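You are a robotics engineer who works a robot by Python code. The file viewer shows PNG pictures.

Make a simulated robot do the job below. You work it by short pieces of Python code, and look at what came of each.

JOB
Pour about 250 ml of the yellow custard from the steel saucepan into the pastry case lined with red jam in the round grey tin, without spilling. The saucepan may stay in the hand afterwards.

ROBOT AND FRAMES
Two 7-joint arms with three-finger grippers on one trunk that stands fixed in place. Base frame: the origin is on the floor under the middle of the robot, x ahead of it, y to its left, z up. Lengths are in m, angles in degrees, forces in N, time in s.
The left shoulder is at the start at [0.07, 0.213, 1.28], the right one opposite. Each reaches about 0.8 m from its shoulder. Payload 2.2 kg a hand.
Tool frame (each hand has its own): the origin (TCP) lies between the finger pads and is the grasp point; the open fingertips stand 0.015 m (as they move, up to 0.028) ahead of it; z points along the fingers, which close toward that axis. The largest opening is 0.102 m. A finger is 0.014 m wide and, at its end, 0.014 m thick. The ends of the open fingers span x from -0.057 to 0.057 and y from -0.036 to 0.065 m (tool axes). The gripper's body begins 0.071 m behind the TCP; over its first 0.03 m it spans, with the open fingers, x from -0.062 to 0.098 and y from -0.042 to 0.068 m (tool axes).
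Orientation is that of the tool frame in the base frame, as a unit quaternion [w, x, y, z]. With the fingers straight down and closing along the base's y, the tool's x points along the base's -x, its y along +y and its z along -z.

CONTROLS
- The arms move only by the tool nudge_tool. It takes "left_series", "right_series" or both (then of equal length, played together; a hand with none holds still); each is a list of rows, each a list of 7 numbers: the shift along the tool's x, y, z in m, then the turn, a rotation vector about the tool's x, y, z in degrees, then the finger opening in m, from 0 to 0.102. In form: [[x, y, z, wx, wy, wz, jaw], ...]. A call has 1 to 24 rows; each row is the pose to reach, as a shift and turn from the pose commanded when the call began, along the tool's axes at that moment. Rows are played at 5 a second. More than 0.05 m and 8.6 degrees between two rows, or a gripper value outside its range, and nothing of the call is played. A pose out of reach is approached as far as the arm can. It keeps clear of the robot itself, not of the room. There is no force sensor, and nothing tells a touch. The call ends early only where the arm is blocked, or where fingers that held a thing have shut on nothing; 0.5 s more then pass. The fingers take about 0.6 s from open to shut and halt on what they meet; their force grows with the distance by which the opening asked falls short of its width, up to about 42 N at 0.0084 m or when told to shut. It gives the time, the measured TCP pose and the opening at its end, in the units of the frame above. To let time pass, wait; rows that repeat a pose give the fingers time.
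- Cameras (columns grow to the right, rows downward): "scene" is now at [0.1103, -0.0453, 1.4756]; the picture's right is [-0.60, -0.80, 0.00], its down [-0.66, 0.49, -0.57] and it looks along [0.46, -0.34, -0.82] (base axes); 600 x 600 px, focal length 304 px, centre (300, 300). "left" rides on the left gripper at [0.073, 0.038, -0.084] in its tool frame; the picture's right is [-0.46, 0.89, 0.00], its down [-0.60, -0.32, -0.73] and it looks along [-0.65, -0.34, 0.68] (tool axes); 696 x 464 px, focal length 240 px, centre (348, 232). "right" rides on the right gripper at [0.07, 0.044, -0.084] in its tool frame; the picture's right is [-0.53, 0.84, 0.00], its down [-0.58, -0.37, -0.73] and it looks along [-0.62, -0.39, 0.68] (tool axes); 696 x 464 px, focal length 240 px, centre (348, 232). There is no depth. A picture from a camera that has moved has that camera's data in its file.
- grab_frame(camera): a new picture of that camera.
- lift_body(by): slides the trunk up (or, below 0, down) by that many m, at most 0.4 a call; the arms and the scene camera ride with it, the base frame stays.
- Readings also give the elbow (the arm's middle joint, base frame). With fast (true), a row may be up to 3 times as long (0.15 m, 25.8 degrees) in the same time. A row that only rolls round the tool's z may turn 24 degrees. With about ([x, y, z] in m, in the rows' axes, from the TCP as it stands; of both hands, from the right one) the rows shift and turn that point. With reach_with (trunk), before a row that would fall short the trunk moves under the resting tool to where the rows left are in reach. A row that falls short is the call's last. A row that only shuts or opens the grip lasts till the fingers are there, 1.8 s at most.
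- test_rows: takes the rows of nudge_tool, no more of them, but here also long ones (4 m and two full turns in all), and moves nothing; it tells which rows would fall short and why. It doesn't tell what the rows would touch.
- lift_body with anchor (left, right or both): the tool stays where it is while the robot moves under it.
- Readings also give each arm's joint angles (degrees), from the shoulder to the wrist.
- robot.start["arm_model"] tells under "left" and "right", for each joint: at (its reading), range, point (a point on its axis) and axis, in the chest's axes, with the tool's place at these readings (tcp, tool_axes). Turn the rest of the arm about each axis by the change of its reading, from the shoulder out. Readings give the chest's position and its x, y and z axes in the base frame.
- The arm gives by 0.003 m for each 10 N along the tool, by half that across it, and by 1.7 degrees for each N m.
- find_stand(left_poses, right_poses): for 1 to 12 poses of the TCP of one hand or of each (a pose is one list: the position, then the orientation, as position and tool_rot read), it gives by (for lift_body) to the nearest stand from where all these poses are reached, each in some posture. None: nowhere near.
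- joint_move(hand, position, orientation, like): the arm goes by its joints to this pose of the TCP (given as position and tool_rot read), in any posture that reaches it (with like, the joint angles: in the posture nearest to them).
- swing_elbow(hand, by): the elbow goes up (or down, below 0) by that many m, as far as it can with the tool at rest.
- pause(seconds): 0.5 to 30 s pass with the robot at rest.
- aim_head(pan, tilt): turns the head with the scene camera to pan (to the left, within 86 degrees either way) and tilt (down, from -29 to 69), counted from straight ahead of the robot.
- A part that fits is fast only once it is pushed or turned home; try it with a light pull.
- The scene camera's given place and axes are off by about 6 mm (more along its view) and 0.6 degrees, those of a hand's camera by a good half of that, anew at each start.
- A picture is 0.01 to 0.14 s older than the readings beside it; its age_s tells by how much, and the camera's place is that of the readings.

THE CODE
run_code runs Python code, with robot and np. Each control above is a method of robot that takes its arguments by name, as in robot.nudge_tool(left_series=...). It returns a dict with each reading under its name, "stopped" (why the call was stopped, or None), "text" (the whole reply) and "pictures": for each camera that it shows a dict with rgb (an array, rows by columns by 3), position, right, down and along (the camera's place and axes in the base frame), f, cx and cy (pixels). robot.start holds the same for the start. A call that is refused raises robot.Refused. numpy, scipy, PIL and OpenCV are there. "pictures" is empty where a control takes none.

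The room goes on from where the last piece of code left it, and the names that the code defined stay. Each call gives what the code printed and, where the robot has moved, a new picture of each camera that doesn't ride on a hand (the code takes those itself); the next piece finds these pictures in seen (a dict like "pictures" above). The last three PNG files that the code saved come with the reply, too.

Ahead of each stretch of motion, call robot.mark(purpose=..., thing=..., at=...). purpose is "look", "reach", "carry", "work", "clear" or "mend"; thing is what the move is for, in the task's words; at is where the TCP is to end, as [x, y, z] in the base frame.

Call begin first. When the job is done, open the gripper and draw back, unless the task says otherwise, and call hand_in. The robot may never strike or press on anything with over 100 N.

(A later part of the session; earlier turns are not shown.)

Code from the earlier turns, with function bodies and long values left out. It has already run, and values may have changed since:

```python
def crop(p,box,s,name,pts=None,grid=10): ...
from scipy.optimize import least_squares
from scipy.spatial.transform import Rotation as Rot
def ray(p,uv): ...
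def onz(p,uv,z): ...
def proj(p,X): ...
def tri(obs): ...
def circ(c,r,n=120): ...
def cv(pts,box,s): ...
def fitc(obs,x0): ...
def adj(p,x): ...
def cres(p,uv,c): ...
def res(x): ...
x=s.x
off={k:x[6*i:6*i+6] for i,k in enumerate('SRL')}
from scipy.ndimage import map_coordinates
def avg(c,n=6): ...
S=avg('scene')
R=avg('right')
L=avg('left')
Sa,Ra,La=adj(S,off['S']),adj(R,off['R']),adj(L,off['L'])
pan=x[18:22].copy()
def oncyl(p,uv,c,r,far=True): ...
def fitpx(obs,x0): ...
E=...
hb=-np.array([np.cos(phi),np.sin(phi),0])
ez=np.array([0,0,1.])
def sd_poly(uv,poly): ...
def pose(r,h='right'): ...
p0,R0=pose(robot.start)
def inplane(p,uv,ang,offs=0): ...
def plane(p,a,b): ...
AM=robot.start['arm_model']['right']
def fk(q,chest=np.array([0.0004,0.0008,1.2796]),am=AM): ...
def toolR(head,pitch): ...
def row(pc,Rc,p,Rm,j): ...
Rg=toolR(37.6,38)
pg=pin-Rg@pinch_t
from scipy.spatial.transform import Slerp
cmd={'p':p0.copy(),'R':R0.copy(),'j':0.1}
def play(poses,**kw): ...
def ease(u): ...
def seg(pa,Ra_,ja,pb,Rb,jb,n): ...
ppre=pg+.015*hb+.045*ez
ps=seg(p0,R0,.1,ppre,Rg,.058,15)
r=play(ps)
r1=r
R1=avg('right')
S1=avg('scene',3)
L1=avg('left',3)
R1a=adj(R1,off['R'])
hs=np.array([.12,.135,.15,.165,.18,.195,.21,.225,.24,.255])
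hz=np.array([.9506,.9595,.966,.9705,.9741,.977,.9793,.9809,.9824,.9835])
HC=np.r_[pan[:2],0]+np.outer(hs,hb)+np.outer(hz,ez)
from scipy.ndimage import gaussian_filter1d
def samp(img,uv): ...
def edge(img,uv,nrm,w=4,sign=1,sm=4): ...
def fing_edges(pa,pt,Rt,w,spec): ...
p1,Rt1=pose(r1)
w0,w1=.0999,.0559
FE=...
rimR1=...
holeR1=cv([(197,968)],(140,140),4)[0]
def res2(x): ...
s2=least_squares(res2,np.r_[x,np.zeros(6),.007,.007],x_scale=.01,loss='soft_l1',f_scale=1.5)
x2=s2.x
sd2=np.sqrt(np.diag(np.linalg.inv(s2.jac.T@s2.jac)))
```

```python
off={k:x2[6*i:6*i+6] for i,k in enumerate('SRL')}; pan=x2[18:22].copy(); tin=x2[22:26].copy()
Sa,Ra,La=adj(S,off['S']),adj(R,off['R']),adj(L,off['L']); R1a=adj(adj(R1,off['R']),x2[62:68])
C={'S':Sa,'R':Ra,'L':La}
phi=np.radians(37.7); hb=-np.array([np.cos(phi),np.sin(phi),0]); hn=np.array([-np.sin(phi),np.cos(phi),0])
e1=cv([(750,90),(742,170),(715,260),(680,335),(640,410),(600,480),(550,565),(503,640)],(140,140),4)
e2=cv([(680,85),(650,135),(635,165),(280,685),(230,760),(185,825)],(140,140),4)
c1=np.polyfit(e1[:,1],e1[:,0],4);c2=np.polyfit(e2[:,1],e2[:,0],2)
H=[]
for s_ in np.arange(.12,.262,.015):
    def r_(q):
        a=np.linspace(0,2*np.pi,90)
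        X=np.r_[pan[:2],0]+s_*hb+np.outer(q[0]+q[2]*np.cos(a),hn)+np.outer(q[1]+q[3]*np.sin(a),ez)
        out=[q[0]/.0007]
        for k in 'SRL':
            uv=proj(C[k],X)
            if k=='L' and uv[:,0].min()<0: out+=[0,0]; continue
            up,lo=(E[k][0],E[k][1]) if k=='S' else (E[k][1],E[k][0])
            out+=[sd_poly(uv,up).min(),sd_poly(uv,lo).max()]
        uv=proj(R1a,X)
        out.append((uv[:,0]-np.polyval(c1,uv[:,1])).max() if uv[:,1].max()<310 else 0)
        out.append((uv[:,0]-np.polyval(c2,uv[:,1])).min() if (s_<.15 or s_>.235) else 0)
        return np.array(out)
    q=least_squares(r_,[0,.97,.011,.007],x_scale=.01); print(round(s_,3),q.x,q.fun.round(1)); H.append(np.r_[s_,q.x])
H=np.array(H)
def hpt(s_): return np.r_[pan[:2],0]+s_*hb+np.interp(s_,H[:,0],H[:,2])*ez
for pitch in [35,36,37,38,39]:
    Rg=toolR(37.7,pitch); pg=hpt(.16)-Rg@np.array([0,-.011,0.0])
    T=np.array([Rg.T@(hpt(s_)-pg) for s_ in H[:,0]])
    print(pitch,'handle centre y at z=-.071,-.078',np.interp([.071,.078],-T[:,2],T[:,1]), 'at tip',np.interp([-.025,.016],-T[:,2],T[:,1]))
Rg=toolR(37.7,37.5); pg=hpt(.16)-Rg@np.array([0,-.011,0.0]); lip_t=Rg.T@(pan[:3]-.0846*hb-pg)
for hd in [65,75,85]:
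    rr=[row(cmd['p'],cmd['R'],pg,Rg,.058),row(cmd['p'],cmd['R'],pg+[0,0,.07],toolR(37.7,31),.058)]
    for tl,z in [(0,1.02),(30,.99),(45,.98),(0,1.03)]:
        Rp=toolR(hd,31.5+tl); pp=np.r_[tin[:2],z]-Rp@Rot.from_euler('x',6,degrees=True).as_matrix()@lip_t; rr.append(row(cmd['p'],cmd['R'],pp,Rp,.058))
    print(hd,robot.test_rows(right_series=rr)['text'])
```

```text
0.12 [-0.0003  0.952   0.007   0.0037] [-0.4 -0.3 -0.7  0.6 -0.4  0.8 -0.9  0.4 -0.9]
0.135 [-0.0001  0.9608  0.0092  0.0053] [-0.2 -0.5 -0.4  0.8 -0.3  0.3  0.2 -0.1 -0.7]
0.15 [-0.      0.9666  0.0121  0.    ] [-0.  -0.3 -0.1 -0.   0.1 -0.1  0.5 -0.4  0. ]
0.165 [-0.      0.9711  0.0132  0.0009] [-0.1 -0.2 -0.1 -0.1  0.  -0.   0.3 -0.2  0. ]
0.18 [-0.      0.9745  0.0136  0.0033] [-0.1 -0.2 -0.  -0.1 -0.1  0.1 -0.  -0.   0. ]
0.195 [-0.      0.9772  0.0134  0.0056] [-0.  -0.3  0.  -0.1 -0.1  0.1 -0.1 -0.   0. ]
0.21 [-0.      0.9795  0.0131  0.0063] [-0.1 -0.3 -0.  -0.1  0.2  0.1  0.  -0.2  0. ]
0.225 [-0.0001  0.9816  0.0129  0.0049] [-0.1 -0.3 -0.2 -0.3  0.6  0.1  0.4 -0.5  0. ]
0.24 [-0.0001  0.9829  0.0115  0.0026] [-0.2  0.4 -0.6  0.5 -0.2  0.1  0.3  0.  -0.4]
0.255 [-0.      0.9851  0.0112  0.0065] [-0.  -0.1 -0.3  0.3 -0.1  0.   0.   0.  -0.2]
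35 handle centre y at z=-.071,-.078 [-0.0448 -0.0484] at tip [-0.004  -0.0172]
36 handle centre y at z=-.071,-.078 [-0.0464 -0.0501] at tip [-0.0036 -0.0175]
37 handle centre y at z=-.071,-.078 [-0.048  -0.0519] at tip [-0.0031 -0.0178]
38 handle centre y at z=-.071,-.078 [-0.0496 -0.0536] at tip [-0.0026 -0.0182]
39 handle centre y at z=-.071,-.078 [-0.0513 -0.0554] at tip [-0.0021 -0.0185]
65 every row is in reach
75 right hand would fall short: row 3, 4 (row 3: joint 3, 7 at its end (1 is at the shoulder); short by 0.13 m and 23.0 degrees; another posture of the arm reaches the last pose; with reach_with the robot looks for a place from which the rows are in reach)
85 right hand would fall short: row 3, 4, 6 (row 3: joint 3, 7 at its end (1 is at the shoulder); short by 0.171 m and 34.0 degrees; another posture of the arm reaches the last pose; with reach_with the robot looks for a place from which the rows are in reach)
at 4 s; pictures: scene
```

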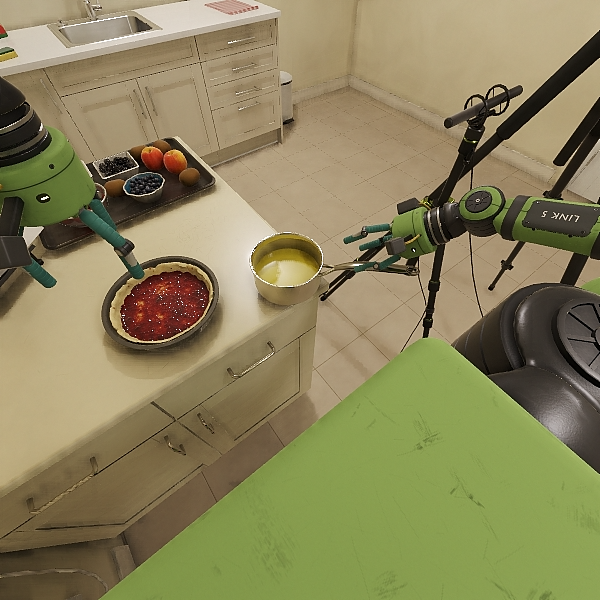

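```python
rng_=np.array(AM['range'])
def ik(p,Rm,q0,ez_=None):
    def f(q):
        a,b,pts=fk(q); out=[(a-p)*1000,np.degrees(Rot.from_matrix(Rm.T@b).as_rotvec())*10,(q-q0)*.01]
        if ez_ is not None: out.append([(pts[3][2]-ez_)*200])
        return np.concatenate(out)
    s=least_squares(f,q0); return s.x,fk(s.x)[2][3]
q1=np.array(r1['right_joint angles'])
def pourpose(hd,tl,lip,droop=6):
    Rp=toolR(hd,37.5-droop+tl); return lip-Rp@Rot.from_euler('x',droop,degrees=True).as_matrix()@lip_t,Rp
for hd in [50,60,70]:
  for ezz in [None,1.33]:
    q=q1.copy(); print('hd',hd,ezz)
    W=[(pg,Rg),(pg+[0,0,.07],toolR(37.7,31.5))]+[pourpose(hd,tl,np.r_[tin[:2],z]) for tl,z in [(15,1.01),(30,.99),(45,.98),(0,1.03)]]
    last=(cmd['p'],cmd['R'])
    for p,Rm in W:
        for a,b,_ in seg(*last,0,p,Rm,0,5): q,el=ik(a,b,q,ezz)
        last=(p,Rm); print(p.round(3),q.round(0),el.round(2),'cam',(p+Rm@[.08,.05,-.093]).round(3))
```

```text
hd 50 None
[ 0.39  -0.404  0.978] [ 102.  106. -133.  108.  -41.   27. -170.] [ 0.01 -0.51  1.25] cam [ 0.307 -0.368  1.075]
[ 0.39  -0.404  1.048] [ 100.  113. -120.  112.  -43.   35. -164.] [-0.02 -0.5   1.25] cam [ 0.299 -0.374  1.14 ]
[ 0.47  -0.202  1.1  ] [  99.   76. -106.  124.  -89.   40.  -94.] [ 0.17 -0.5   1.29] cam [ 0.391 -0.171  1.202]
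[ 0.49  -0.178  1.135] [ 108.   61. -103.  115.  -83.   60.  -86.] [ 0.24 -0.46  1.33] cam [ 0.429 -0.127  1.24 ]
[ 0.519 -0.144  1.169] [ 112.   41. -103.   97.  -74.   77.  -86.] [ 0.3  -0.39  1.37] cam [ 0.475 -0.072  1.271]
[ 0.46  -0.214  1.06 ] [  87.   83. -110.  124.  -77.   15. -120.] [ 0.13 -0.51  1.27] cam [ 0.365 -0.203  1.151]
hd 50 1.33
[ 0.39  -0.404  0.978] [   2.  104.  -54.  108.   28.   24. -228.] [ 0.09 -0.51  1.33] cam [ 0.307 -0.368  1.075]
[ 0.39  -0.404  1.048] [  46.  108.  -83.  112.    2.   27. -202.] [ 0.02 -0.51  1.33] cam [ 0.299 -0.374  1.14 ]
[ 0.47  -0.202  1.1  ] [-53. 108.  43. 124. -84.  31. -95.] [ 0.17 -0.49  1.33] cam [ 0.391 -0.171  1.202]
[ 0.49  -0.178  1.135] [-70. 119.  74. 115. -82.  59. -86.] [ 0.24 -0.46  1.33] cam [ 0.429 -0.127  1.24 ]
[ 0.519 -0.144  1.169] [-78. 138.  92.  97. -81.  85. -84.] [ 0.31 -0.39  1.33] cam [ 0.475 -0.072  1.271]
[ 0.46  -0.214  1.06 ] [ -46.  108.   15.  124.   19.    4. -209.] [ 0.16 -0.5   1.33] cam [ 0.365 -0.203  1.151]
hd 60 None
[ 0.39  -0.404  0.978] [ 102.  106. -133.  108.  -41.   27. -170.] [ 0.01 -0.51  1.25] cam [ 0.307 -0.368  1.075]
[ 0.39  -0.404  1.048] [ 100.  113. -120.  112.  -43.   35. -164.] [-0.02 -0.5   1.25] cam [ 0.299 -0.374  1.14 ]
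[ 0.502 -0.224  1.1  ] [ 103.   72. -110.  109.  -65.   43. -126.] [ 0.19 -0.49  1.3 ] cam [ 0.419 -0.208  1.202]
[ 0.518 -0.197  1.135] [ 112.   58. -111.  103.  -70.   58. -110.] [ 0.24 -0.45  1.34] cam [ 0.448 -0.157  1.24 ]
[ 0.54  -0.159  1.169] [ 116.   39. -111.   89.  -66.   74. -105.] [ 0.3  -0.38  1.38] cam [ 0.484 -0.096  1.271]
[ 0.494 -0.237  1.06 ] [  83.   78. -103.  106.  -39.   30. -162.] [ 0.16 -0.5   1.26] cam [ 0.398 -0.243  1.151]
hd 60 1.33
[ 0.39  -0.404  0.978] [   2.  104.  -54.  108.   28.   24. -228.] [ 0.09 -0.51  1.33] cam [ 0.307 -0.368  1.075]
[ 0.39  -0.404  1.048] [  46.  108.  -83.  112.    2.   27. -202.] [ 0.02 -0.51  1.33] cam [ 0.299 -0.374  1.14 ]
[ 0.502 -0.224  1.1  ] [ -60.  112.   48.  109.  -55.   36. -132.] [ 0.19 -0.48  1.33] cam [ 0.419 -0.208  1.202]
[ 0.518 -0.197  1.135] [ -71.  121.   74.  103.  -72.   60. -109.] [ 0.24 -0.46  1.33] cam [ 0.448 -0.157  1.24 ]
[ 0.54  -0.159  1.169] [ -78.  139.   91.   89.  -79.   86. -101.] [ 0.31 -0.39  1.33] cam [ 0.484 -0.096  1.271]
[ 0.494 -0.237  1.06 ] [ -56.  113.   25.  106.    4.   25. -196.] [ 0.19 -0.49  1.33] cam [ 0.398 -0.243  1.151]
hd 70 None
[ 0.39  -0.404  0.978] [ 102.  106. -133.  108.  -41.   27. -170.] [ 0.01 -0.51  1.25] cam [ 0.307 -0.368  1.075]
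[ 0.39  -0.404  1.048] [ 100.  113. -120.  112.  -43.   35. -164.] [-0.02 -0.5   1.25] cam [ 0.299 -0.374  1.14 ]
[ 0.537 -0.24   1.1  ] [ 102.   64. -112.   91.  -47.   52. -151.] [ 0.23 -0.47  1.3 ] cam [ 0.453 -0.239  1.202]
[ 0.548 -0.211  1.135] [ 113.   52. -116.   89.  -56.   61. -133.] [ 0.27 -0.43  1.35] cam [ 0.473 -0.184  1.24 ]
[ 0.563 -0.17   1.169] [ 118.   35. -118.   79.  -58.   73. -124.] [ 0.31 -0.36  1.39] cam [ 0.497 -0.117  1.271]
[ 0.532 -0.255  1.06 ] [  84.   68. -103.   85.  -27.   48. -177.] [ 0.21 -0.48  1.26] cam [ 0.438 -0.278  1.151]
hd 70 1.33
[ 0.39  -0.404  0.978] [   2.  104.  -54.  108.   28.   24. -228.] [ 0.09 -0.51  1.33] cam [ 0.307 -0.368  1.075]
[ 0.39  -0.404  1.048] [  46.  108.  -83.  112.    2.   27. -202.] [ 0.02 -0.51  1.33] cam [ 0.299 -0.374  1.14 ]
[ 0.537 -0.24   1.1  ] [ -67.  119.   52.   91.  -37.   48. -157.] [ 0.23 -0.46  1.33] cam [ 0.453 -0.239  1.202]
[ 0.548 -0.211  1.135] [ -73.  127.   74.   89.  -62.   65. -131.] [ 0.27 -0.44  1.33] cam [ 0.473 -0.184  1.24 ]
[ 0.563 -0.17   1.169] [ -79.  142.   90.   79.  -76.   87. -118.] [ 0.32 -0.38  1.33] cam [ 0.497 -0.117  1.271]
[ 0.532 -0.255  1.06 ] [ -66.  123.   30.   85.   10.   46. -202.] [ 0.24 -0.46  1.33] cam [ 0.438 -0.278  1.151]
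at 4 s; pictures: none, as the robot has not moved
```

```python
robot.mark(purpose='reach',thing='steel saucepan (handle)',at=[float(v) for v in pg])
r2=play(seg(cmd['p'],cmd['R'],.058,pg+[0.0004,0,0.0004],Rg,.058,6))
R2=avg('right');S2=avg('scene',3);L2=avg('left',3);R2a=adj(R2,off['R'])
HC=np.array([hpt(s_) for s_ in H[:,0]])
HE=np.r_[HC+np.outer(H[:,3],hn),HC-np.outer(H[:,3],hn)]
crop(R2a,(150,0,560,440),3,'a.png',grid=50,pts=[('red',proj(R2a,circ(pan,pan[3]))),('blue',proj(R2a,circ(pan[:3]-[0,0,.047],.079))),('cyan',proj(R2a,HE))])
crop(S2,(230,170,500,330),5,'b.png')
crop(L2,(0,80,280,260),4,'c.png')
```

```text
t 5.3 stopped None pos [ 0.3891 -0.4049  0.9778] err [-0.0017 -0.0004 -0.0009] rot err [ 0.11 -0.32 -0.07] w 0.0559 [101.2, 105.8, -132.8, 108.0, -40.8, 26.5, -170.5] [0.0124, -0.5079, 1.2497] [0.0004, 0.0008, 1.2796]
at 5 s; pictures: scene, a.png, b.png, c.png
```

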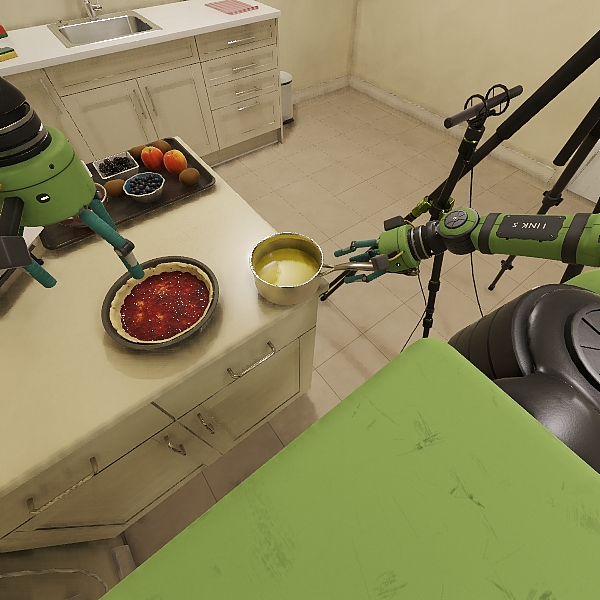

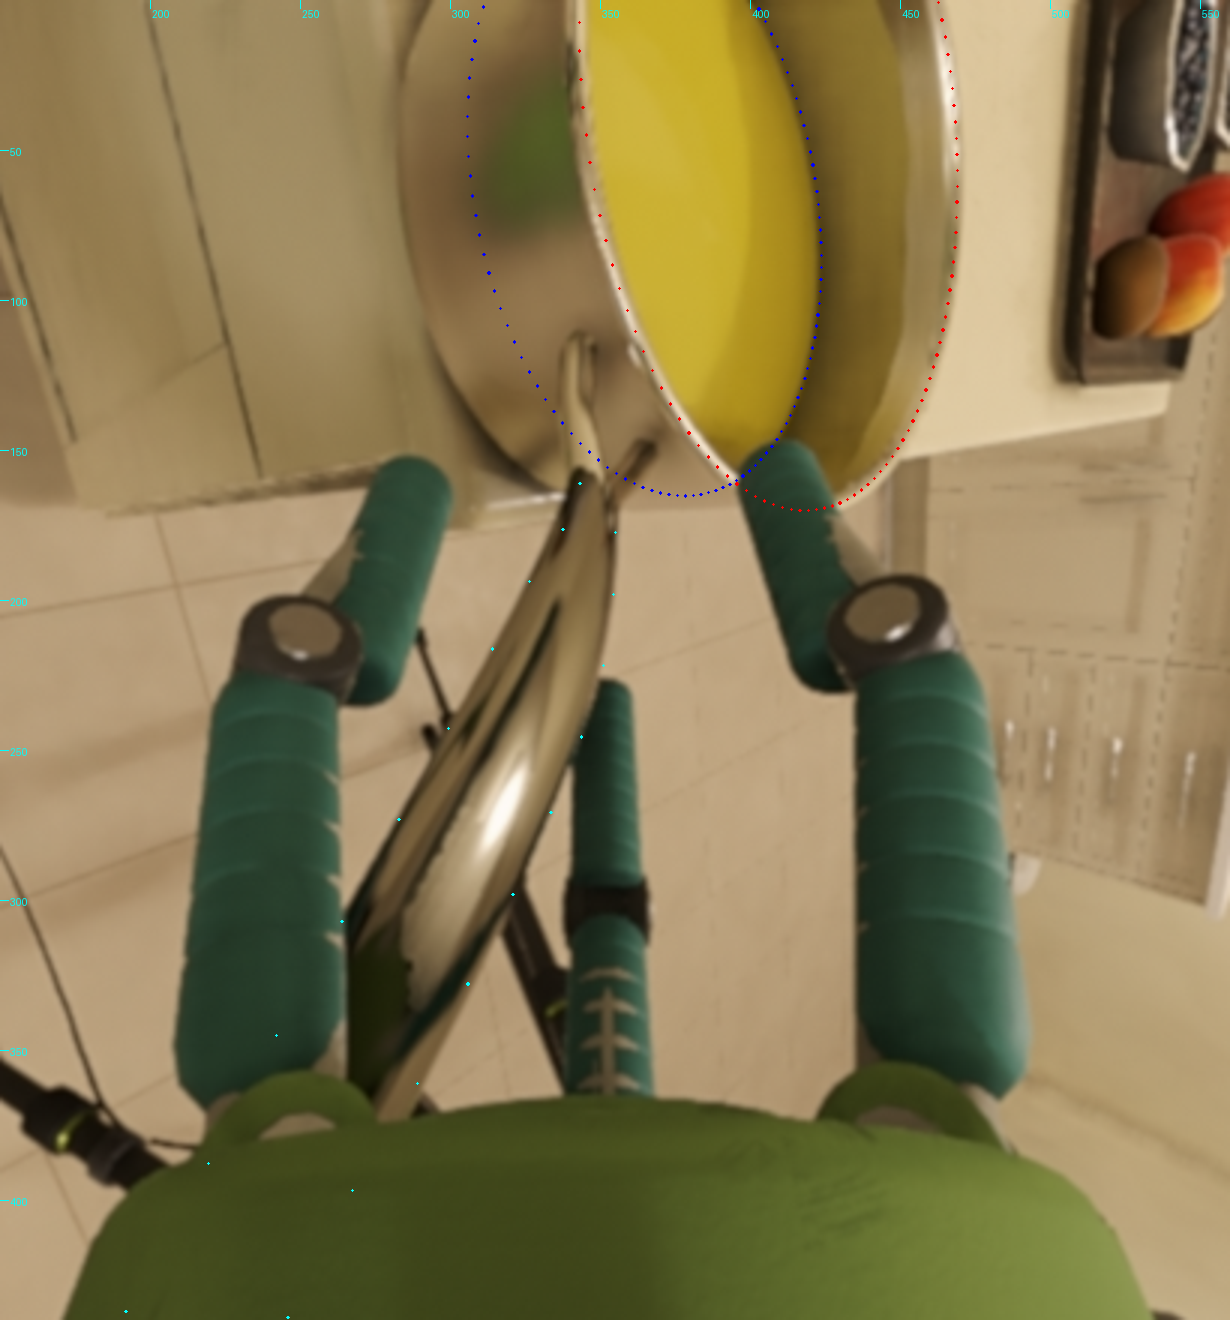

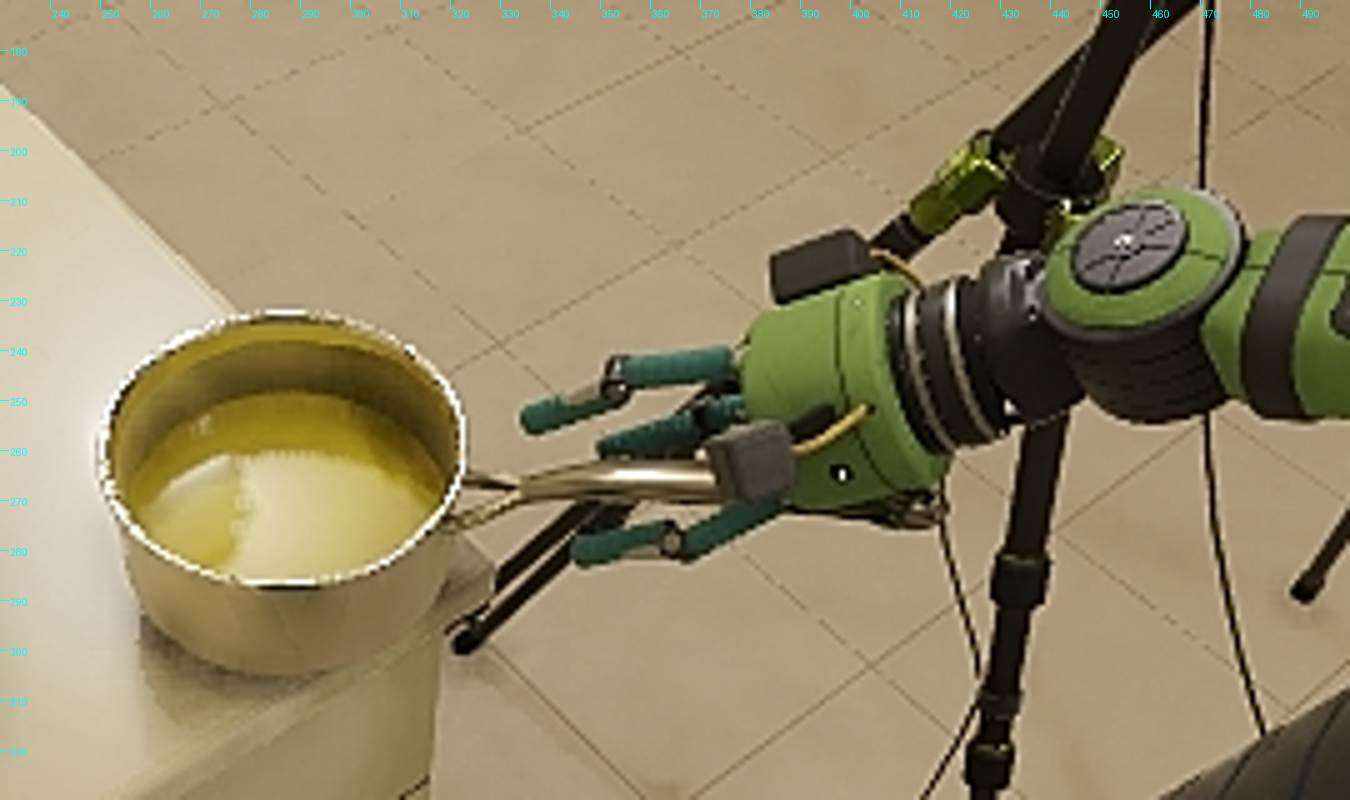

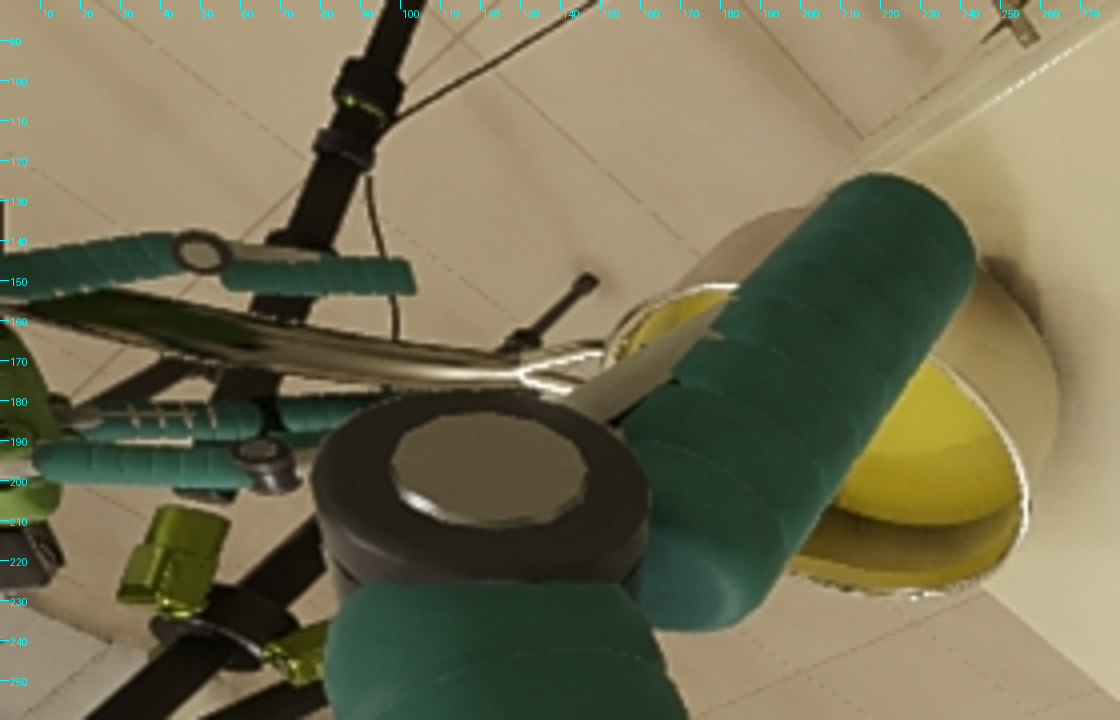

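```python
r3=play([(cmd['p'],cmd['R'],0.0)])
def look(n=4):
    return adj(avg('right',n),off['R']),adj(avg('scene',2),off['S']),adj(avg('left',2),off['L'])
R3,S3,L3=look()
crop(R3,(150,0,560,440),3,'a.png',grid=50,pts=[('red',proj(R3,circ(pan,pan[3]))),('blue',proj(R3,circ(pan[:3]-[0,0,.047],.079))),('cyan',proj(R3,HE))])
crop(S3,(230,170,500,330),5,'b.png')
crop(L3,(0,80,280,260),4,'c.png')
```

```text
t 10.6 stopped None pos [ 0.389  -0.4048  0.9777] err [-0.0018 -0.0003 -0.001 ] rot err [ 0.04 -0.36 -0.21] w 0.0252 [101.4, 105.8, -132.9, 108.0, -40.8, 26.5, -170.8] [0.0124, -0.5079, 1.2497] [0.0004, 0.0007, 1.2796]
at 11 s; pictures: scene, a.png, b.png, c.png
```

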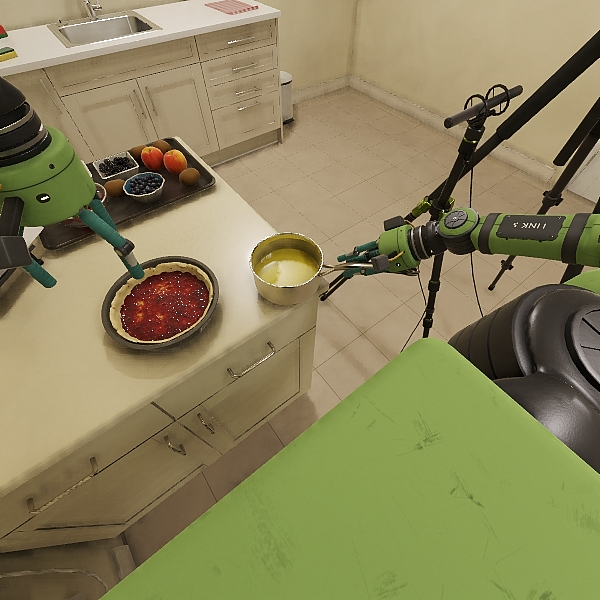

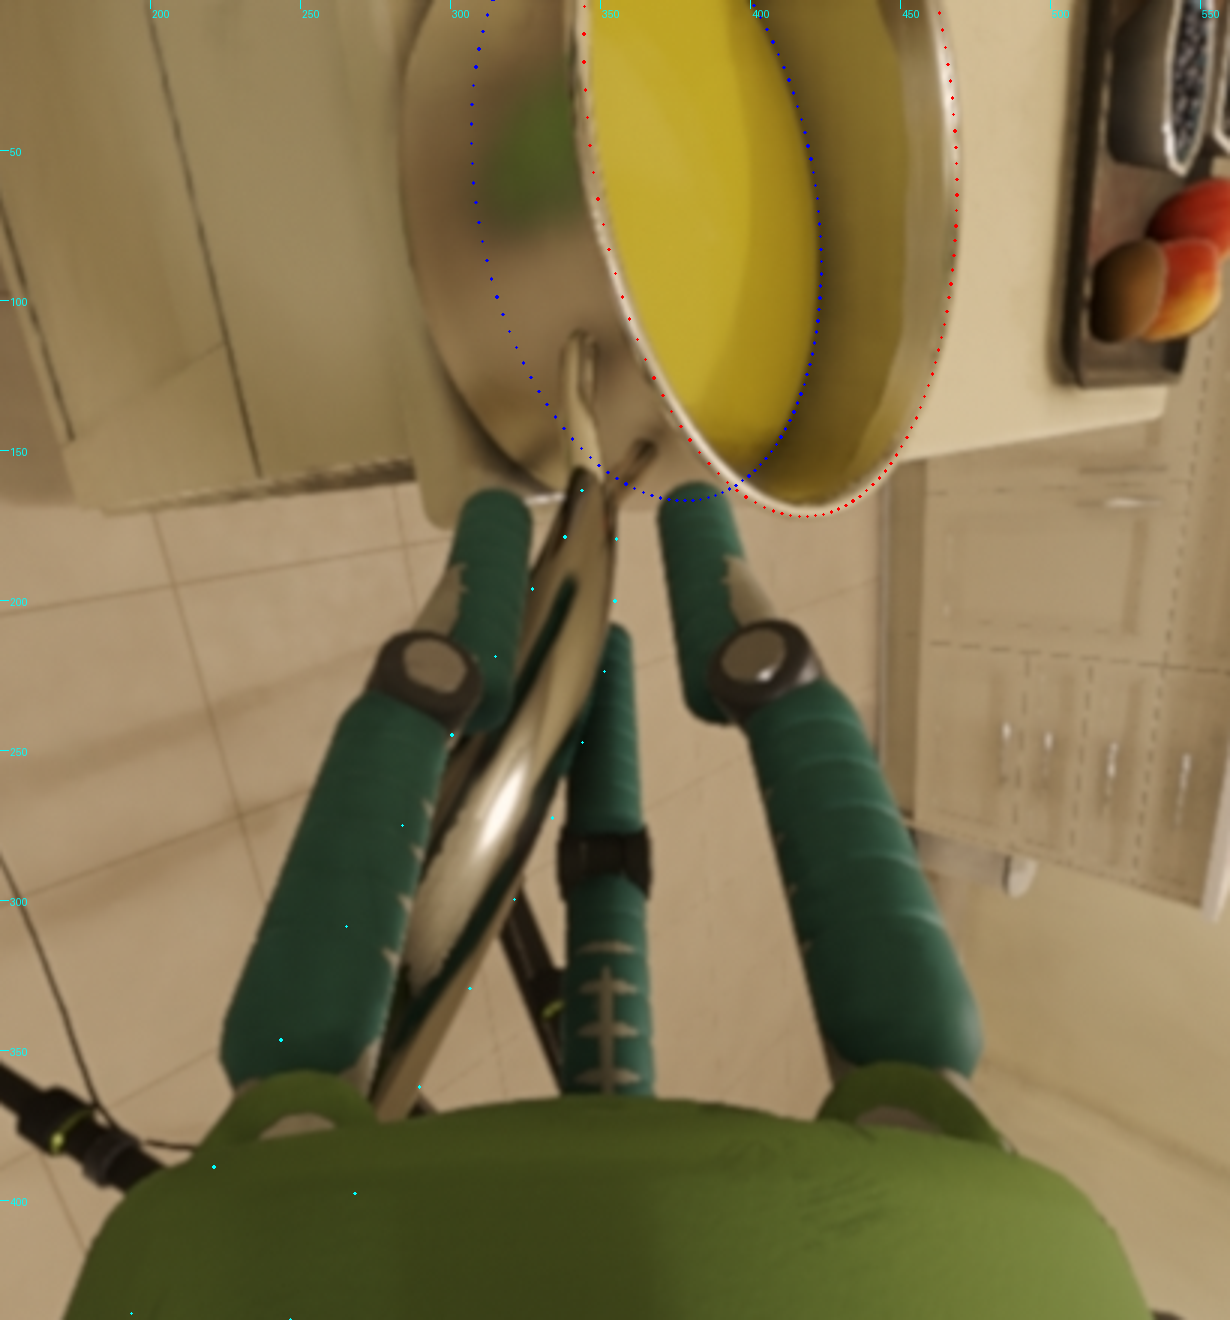

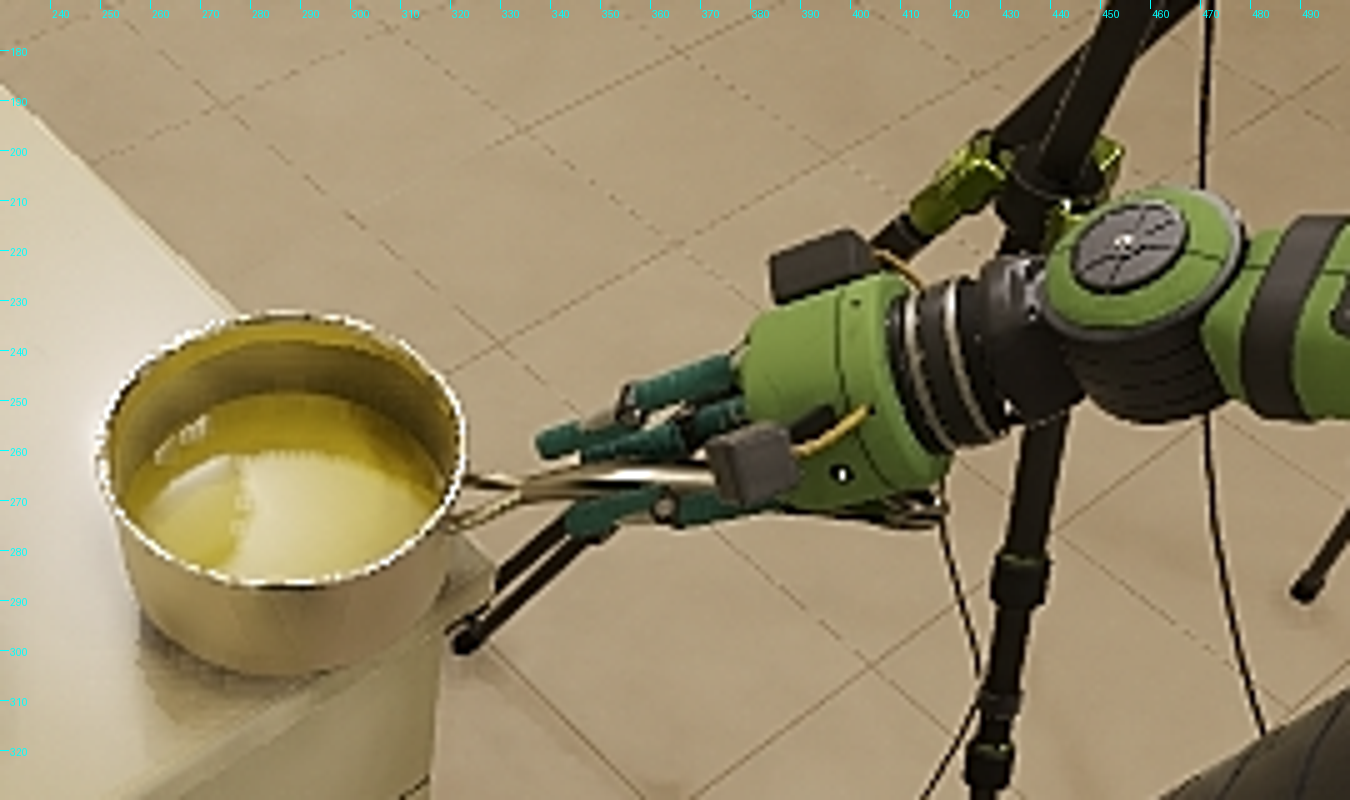

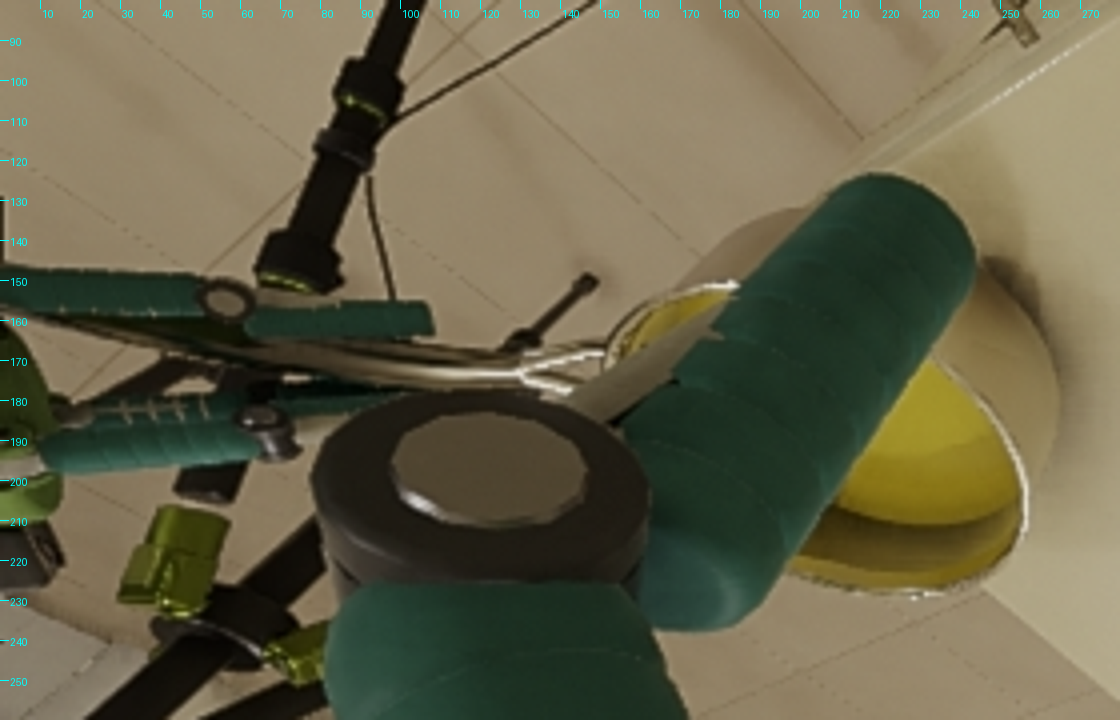

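```python
pgc=cmd['p'].copy()
pl_=pgc+[0,0,.04]; Rl=toolR(37.7,35.5)
ps=seg(cmd['p'],cmd['R'],0.,pl_,Rl,0.,8)
t=robot.test_rows(right_series=[row(cmd['p'],cmd['R'],*a) for a in ps])['text']; print(t)
if 'every row' in t:
    robot.mark(purpose='carry',thing='steel saucepan',at=[float(v) for v in pl_])
    r4=play(ps)
    def look():
        return adj(avg('right',1),off['R']),adj(avg('scene',1),off['S']),adj(avg('left',1),off['L'])
    R4,S4,L4=look()
    crop(R4,(150,0,560,440),3,'a.png',grid=50,pts=[('red',proj(R3,circ(pan,pan[3]))),('cyan',proj(R3,HE))])
    crop(S4,(230,170,500,330),5,'b.png')
    crop(L4,(0,80,280,260),4,'c.png')
```

```text
every row is in reach
t 15.6 stopped None pos [ 0.3912 -0.4028  1.0188] err [0.0004 0.0017 0.0001] rot err [ 0.04 -0.39 -0.18] w 0.0001 [99.6, 109.9, -123.9, 111.8, -46.6, 31.1, -162.4] [-0.0053, -0.5047, 1.2487] [-0.0004, -0.0004, 1.2793]
at 16 s; pictures: scene, a.png, b.png, c.png
```

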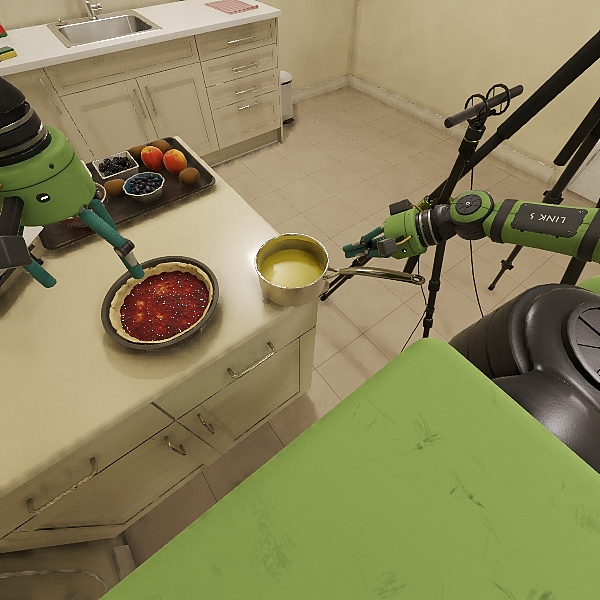

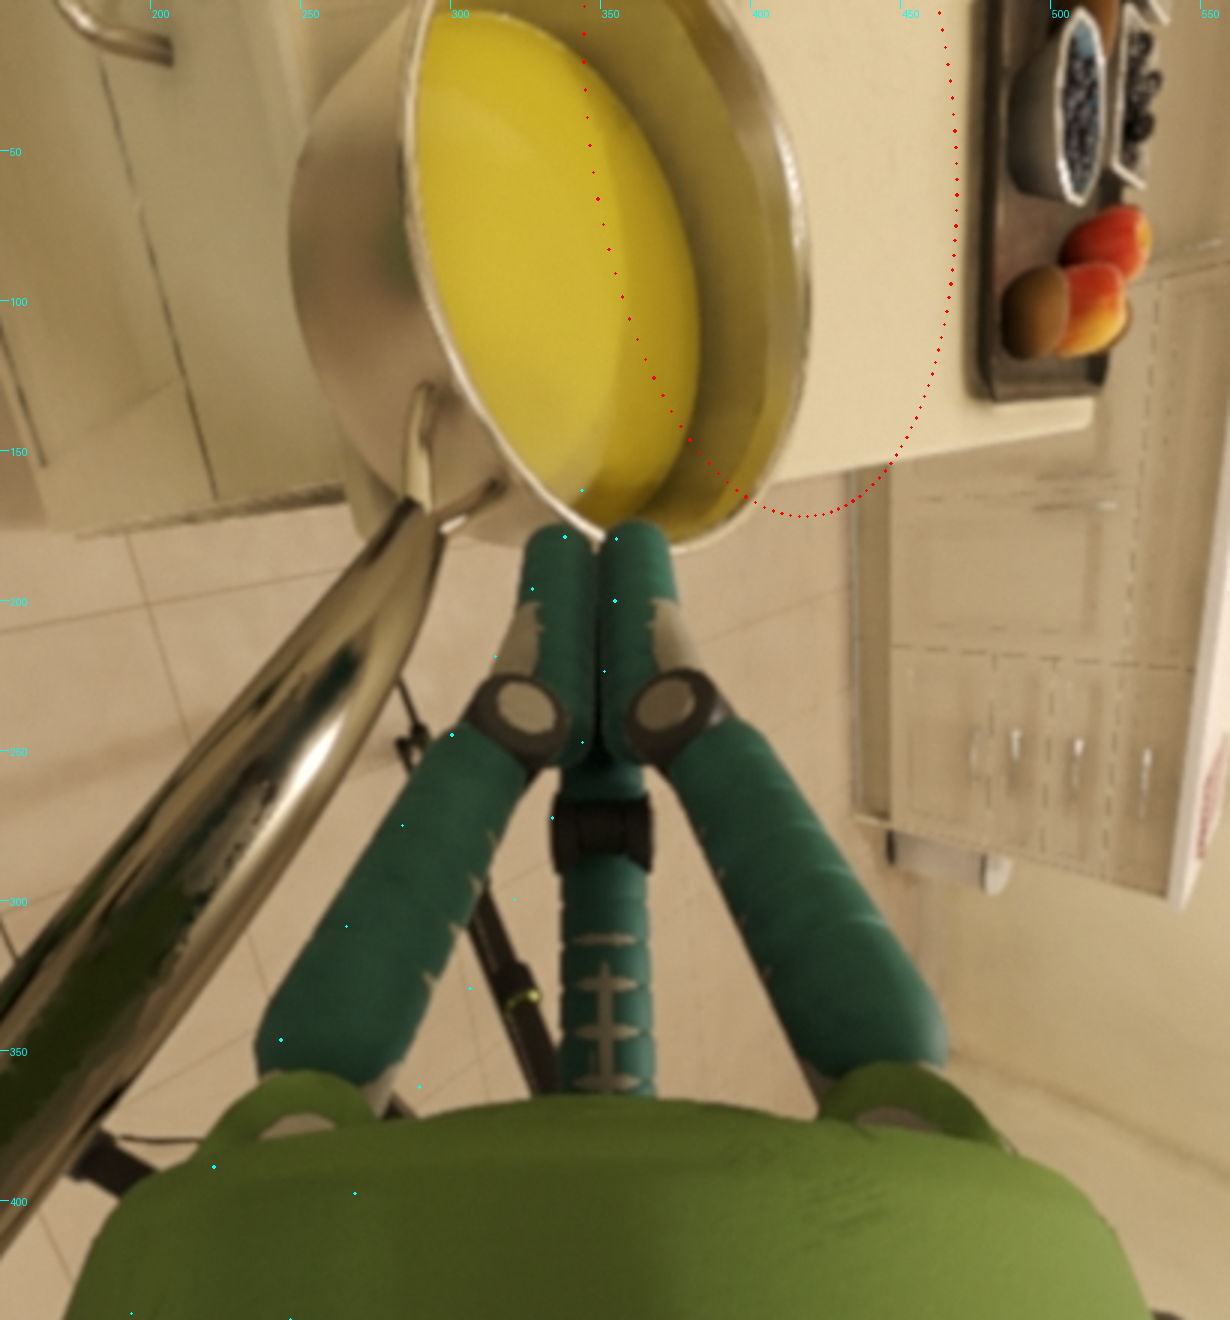

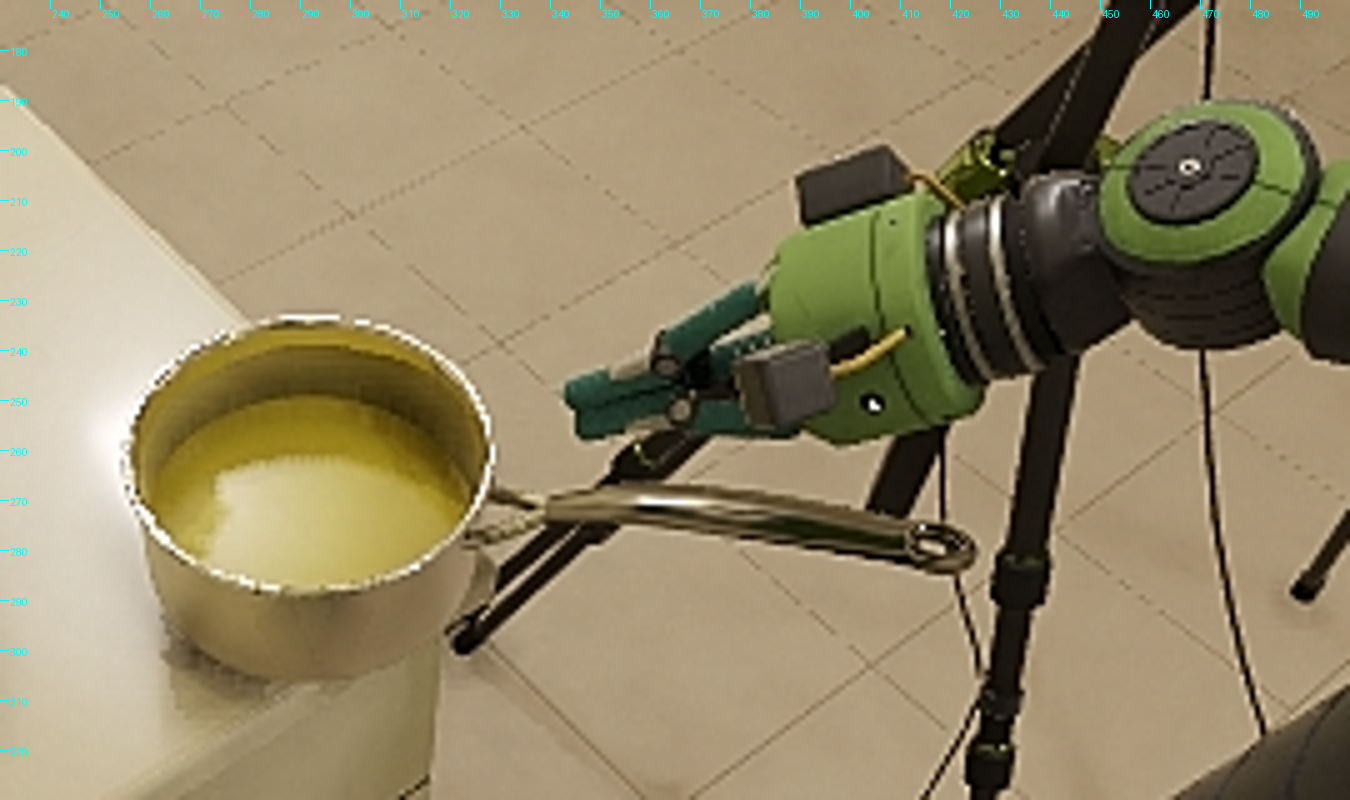

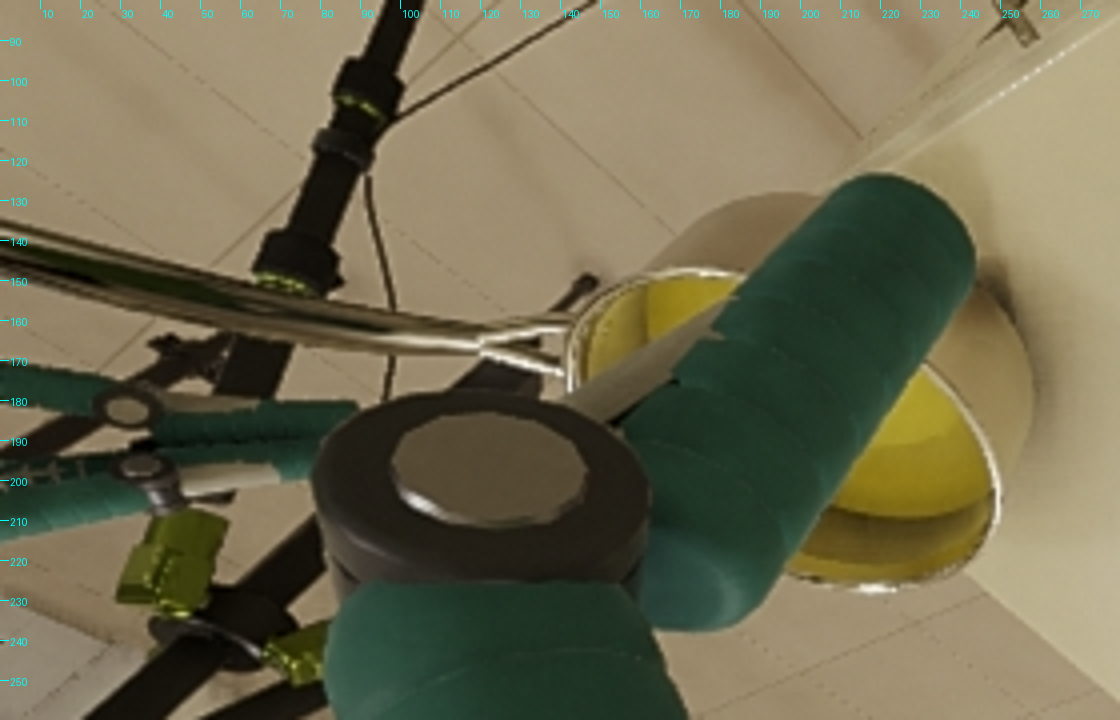

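```python
print(r4['text'])
R4=adj(avg('right',4),off['R']);S4=adj(avg('scene',3),off['S']);L4=adj(avg('left',3),off['L'])
crop(R4,(0,0,696,464),2,'a.png',grid=50)
crop(S4,(240,220,430,320),8,'b.png')
crop(R4,(235,0,435,200),6,'c.png')
```

```text
t: 15.6
left_position: [0.4596, -0.0005, 1.2055]
left_tool_rot: [-0.001, -0.001, 1.0, 0.0]
left_gripper_width: 0.1001
left_joint angles: [109.8, 13.6, -90.1, 85.9, -71.0, 95.8, -106.7]
left_elbow: [0.3529, 0.2522, 1.382]
right_position: [0.3912, -0.4028, 1.0188]
right_tool_rot: [0.205, 0.392, 0.798, 0.409]
right_gripper_width: 0.0001
right_joint angles: [99.6, 109.9, -123.9, 111.8, -46.6, 31.1, -162.4]
right_elbow: [-0.0053, -0.5047, 1.2487]
right joints allow a turn about the tool's z of: [360.0, -20.0]
trunk travel left (down, up): [-0.817, 0.123]
chest position: [-0.0004, -0.0004, 1.2793]
chest axes: [[1.0, 0.0, -0.0007], [0.0, 1.0, 0.0002], [0.0007, -0.0002, 1.0]]
head pan, tilt: [-36.9, 55.1]
at 16 s; pictures: a.png, b.png, c.png
```

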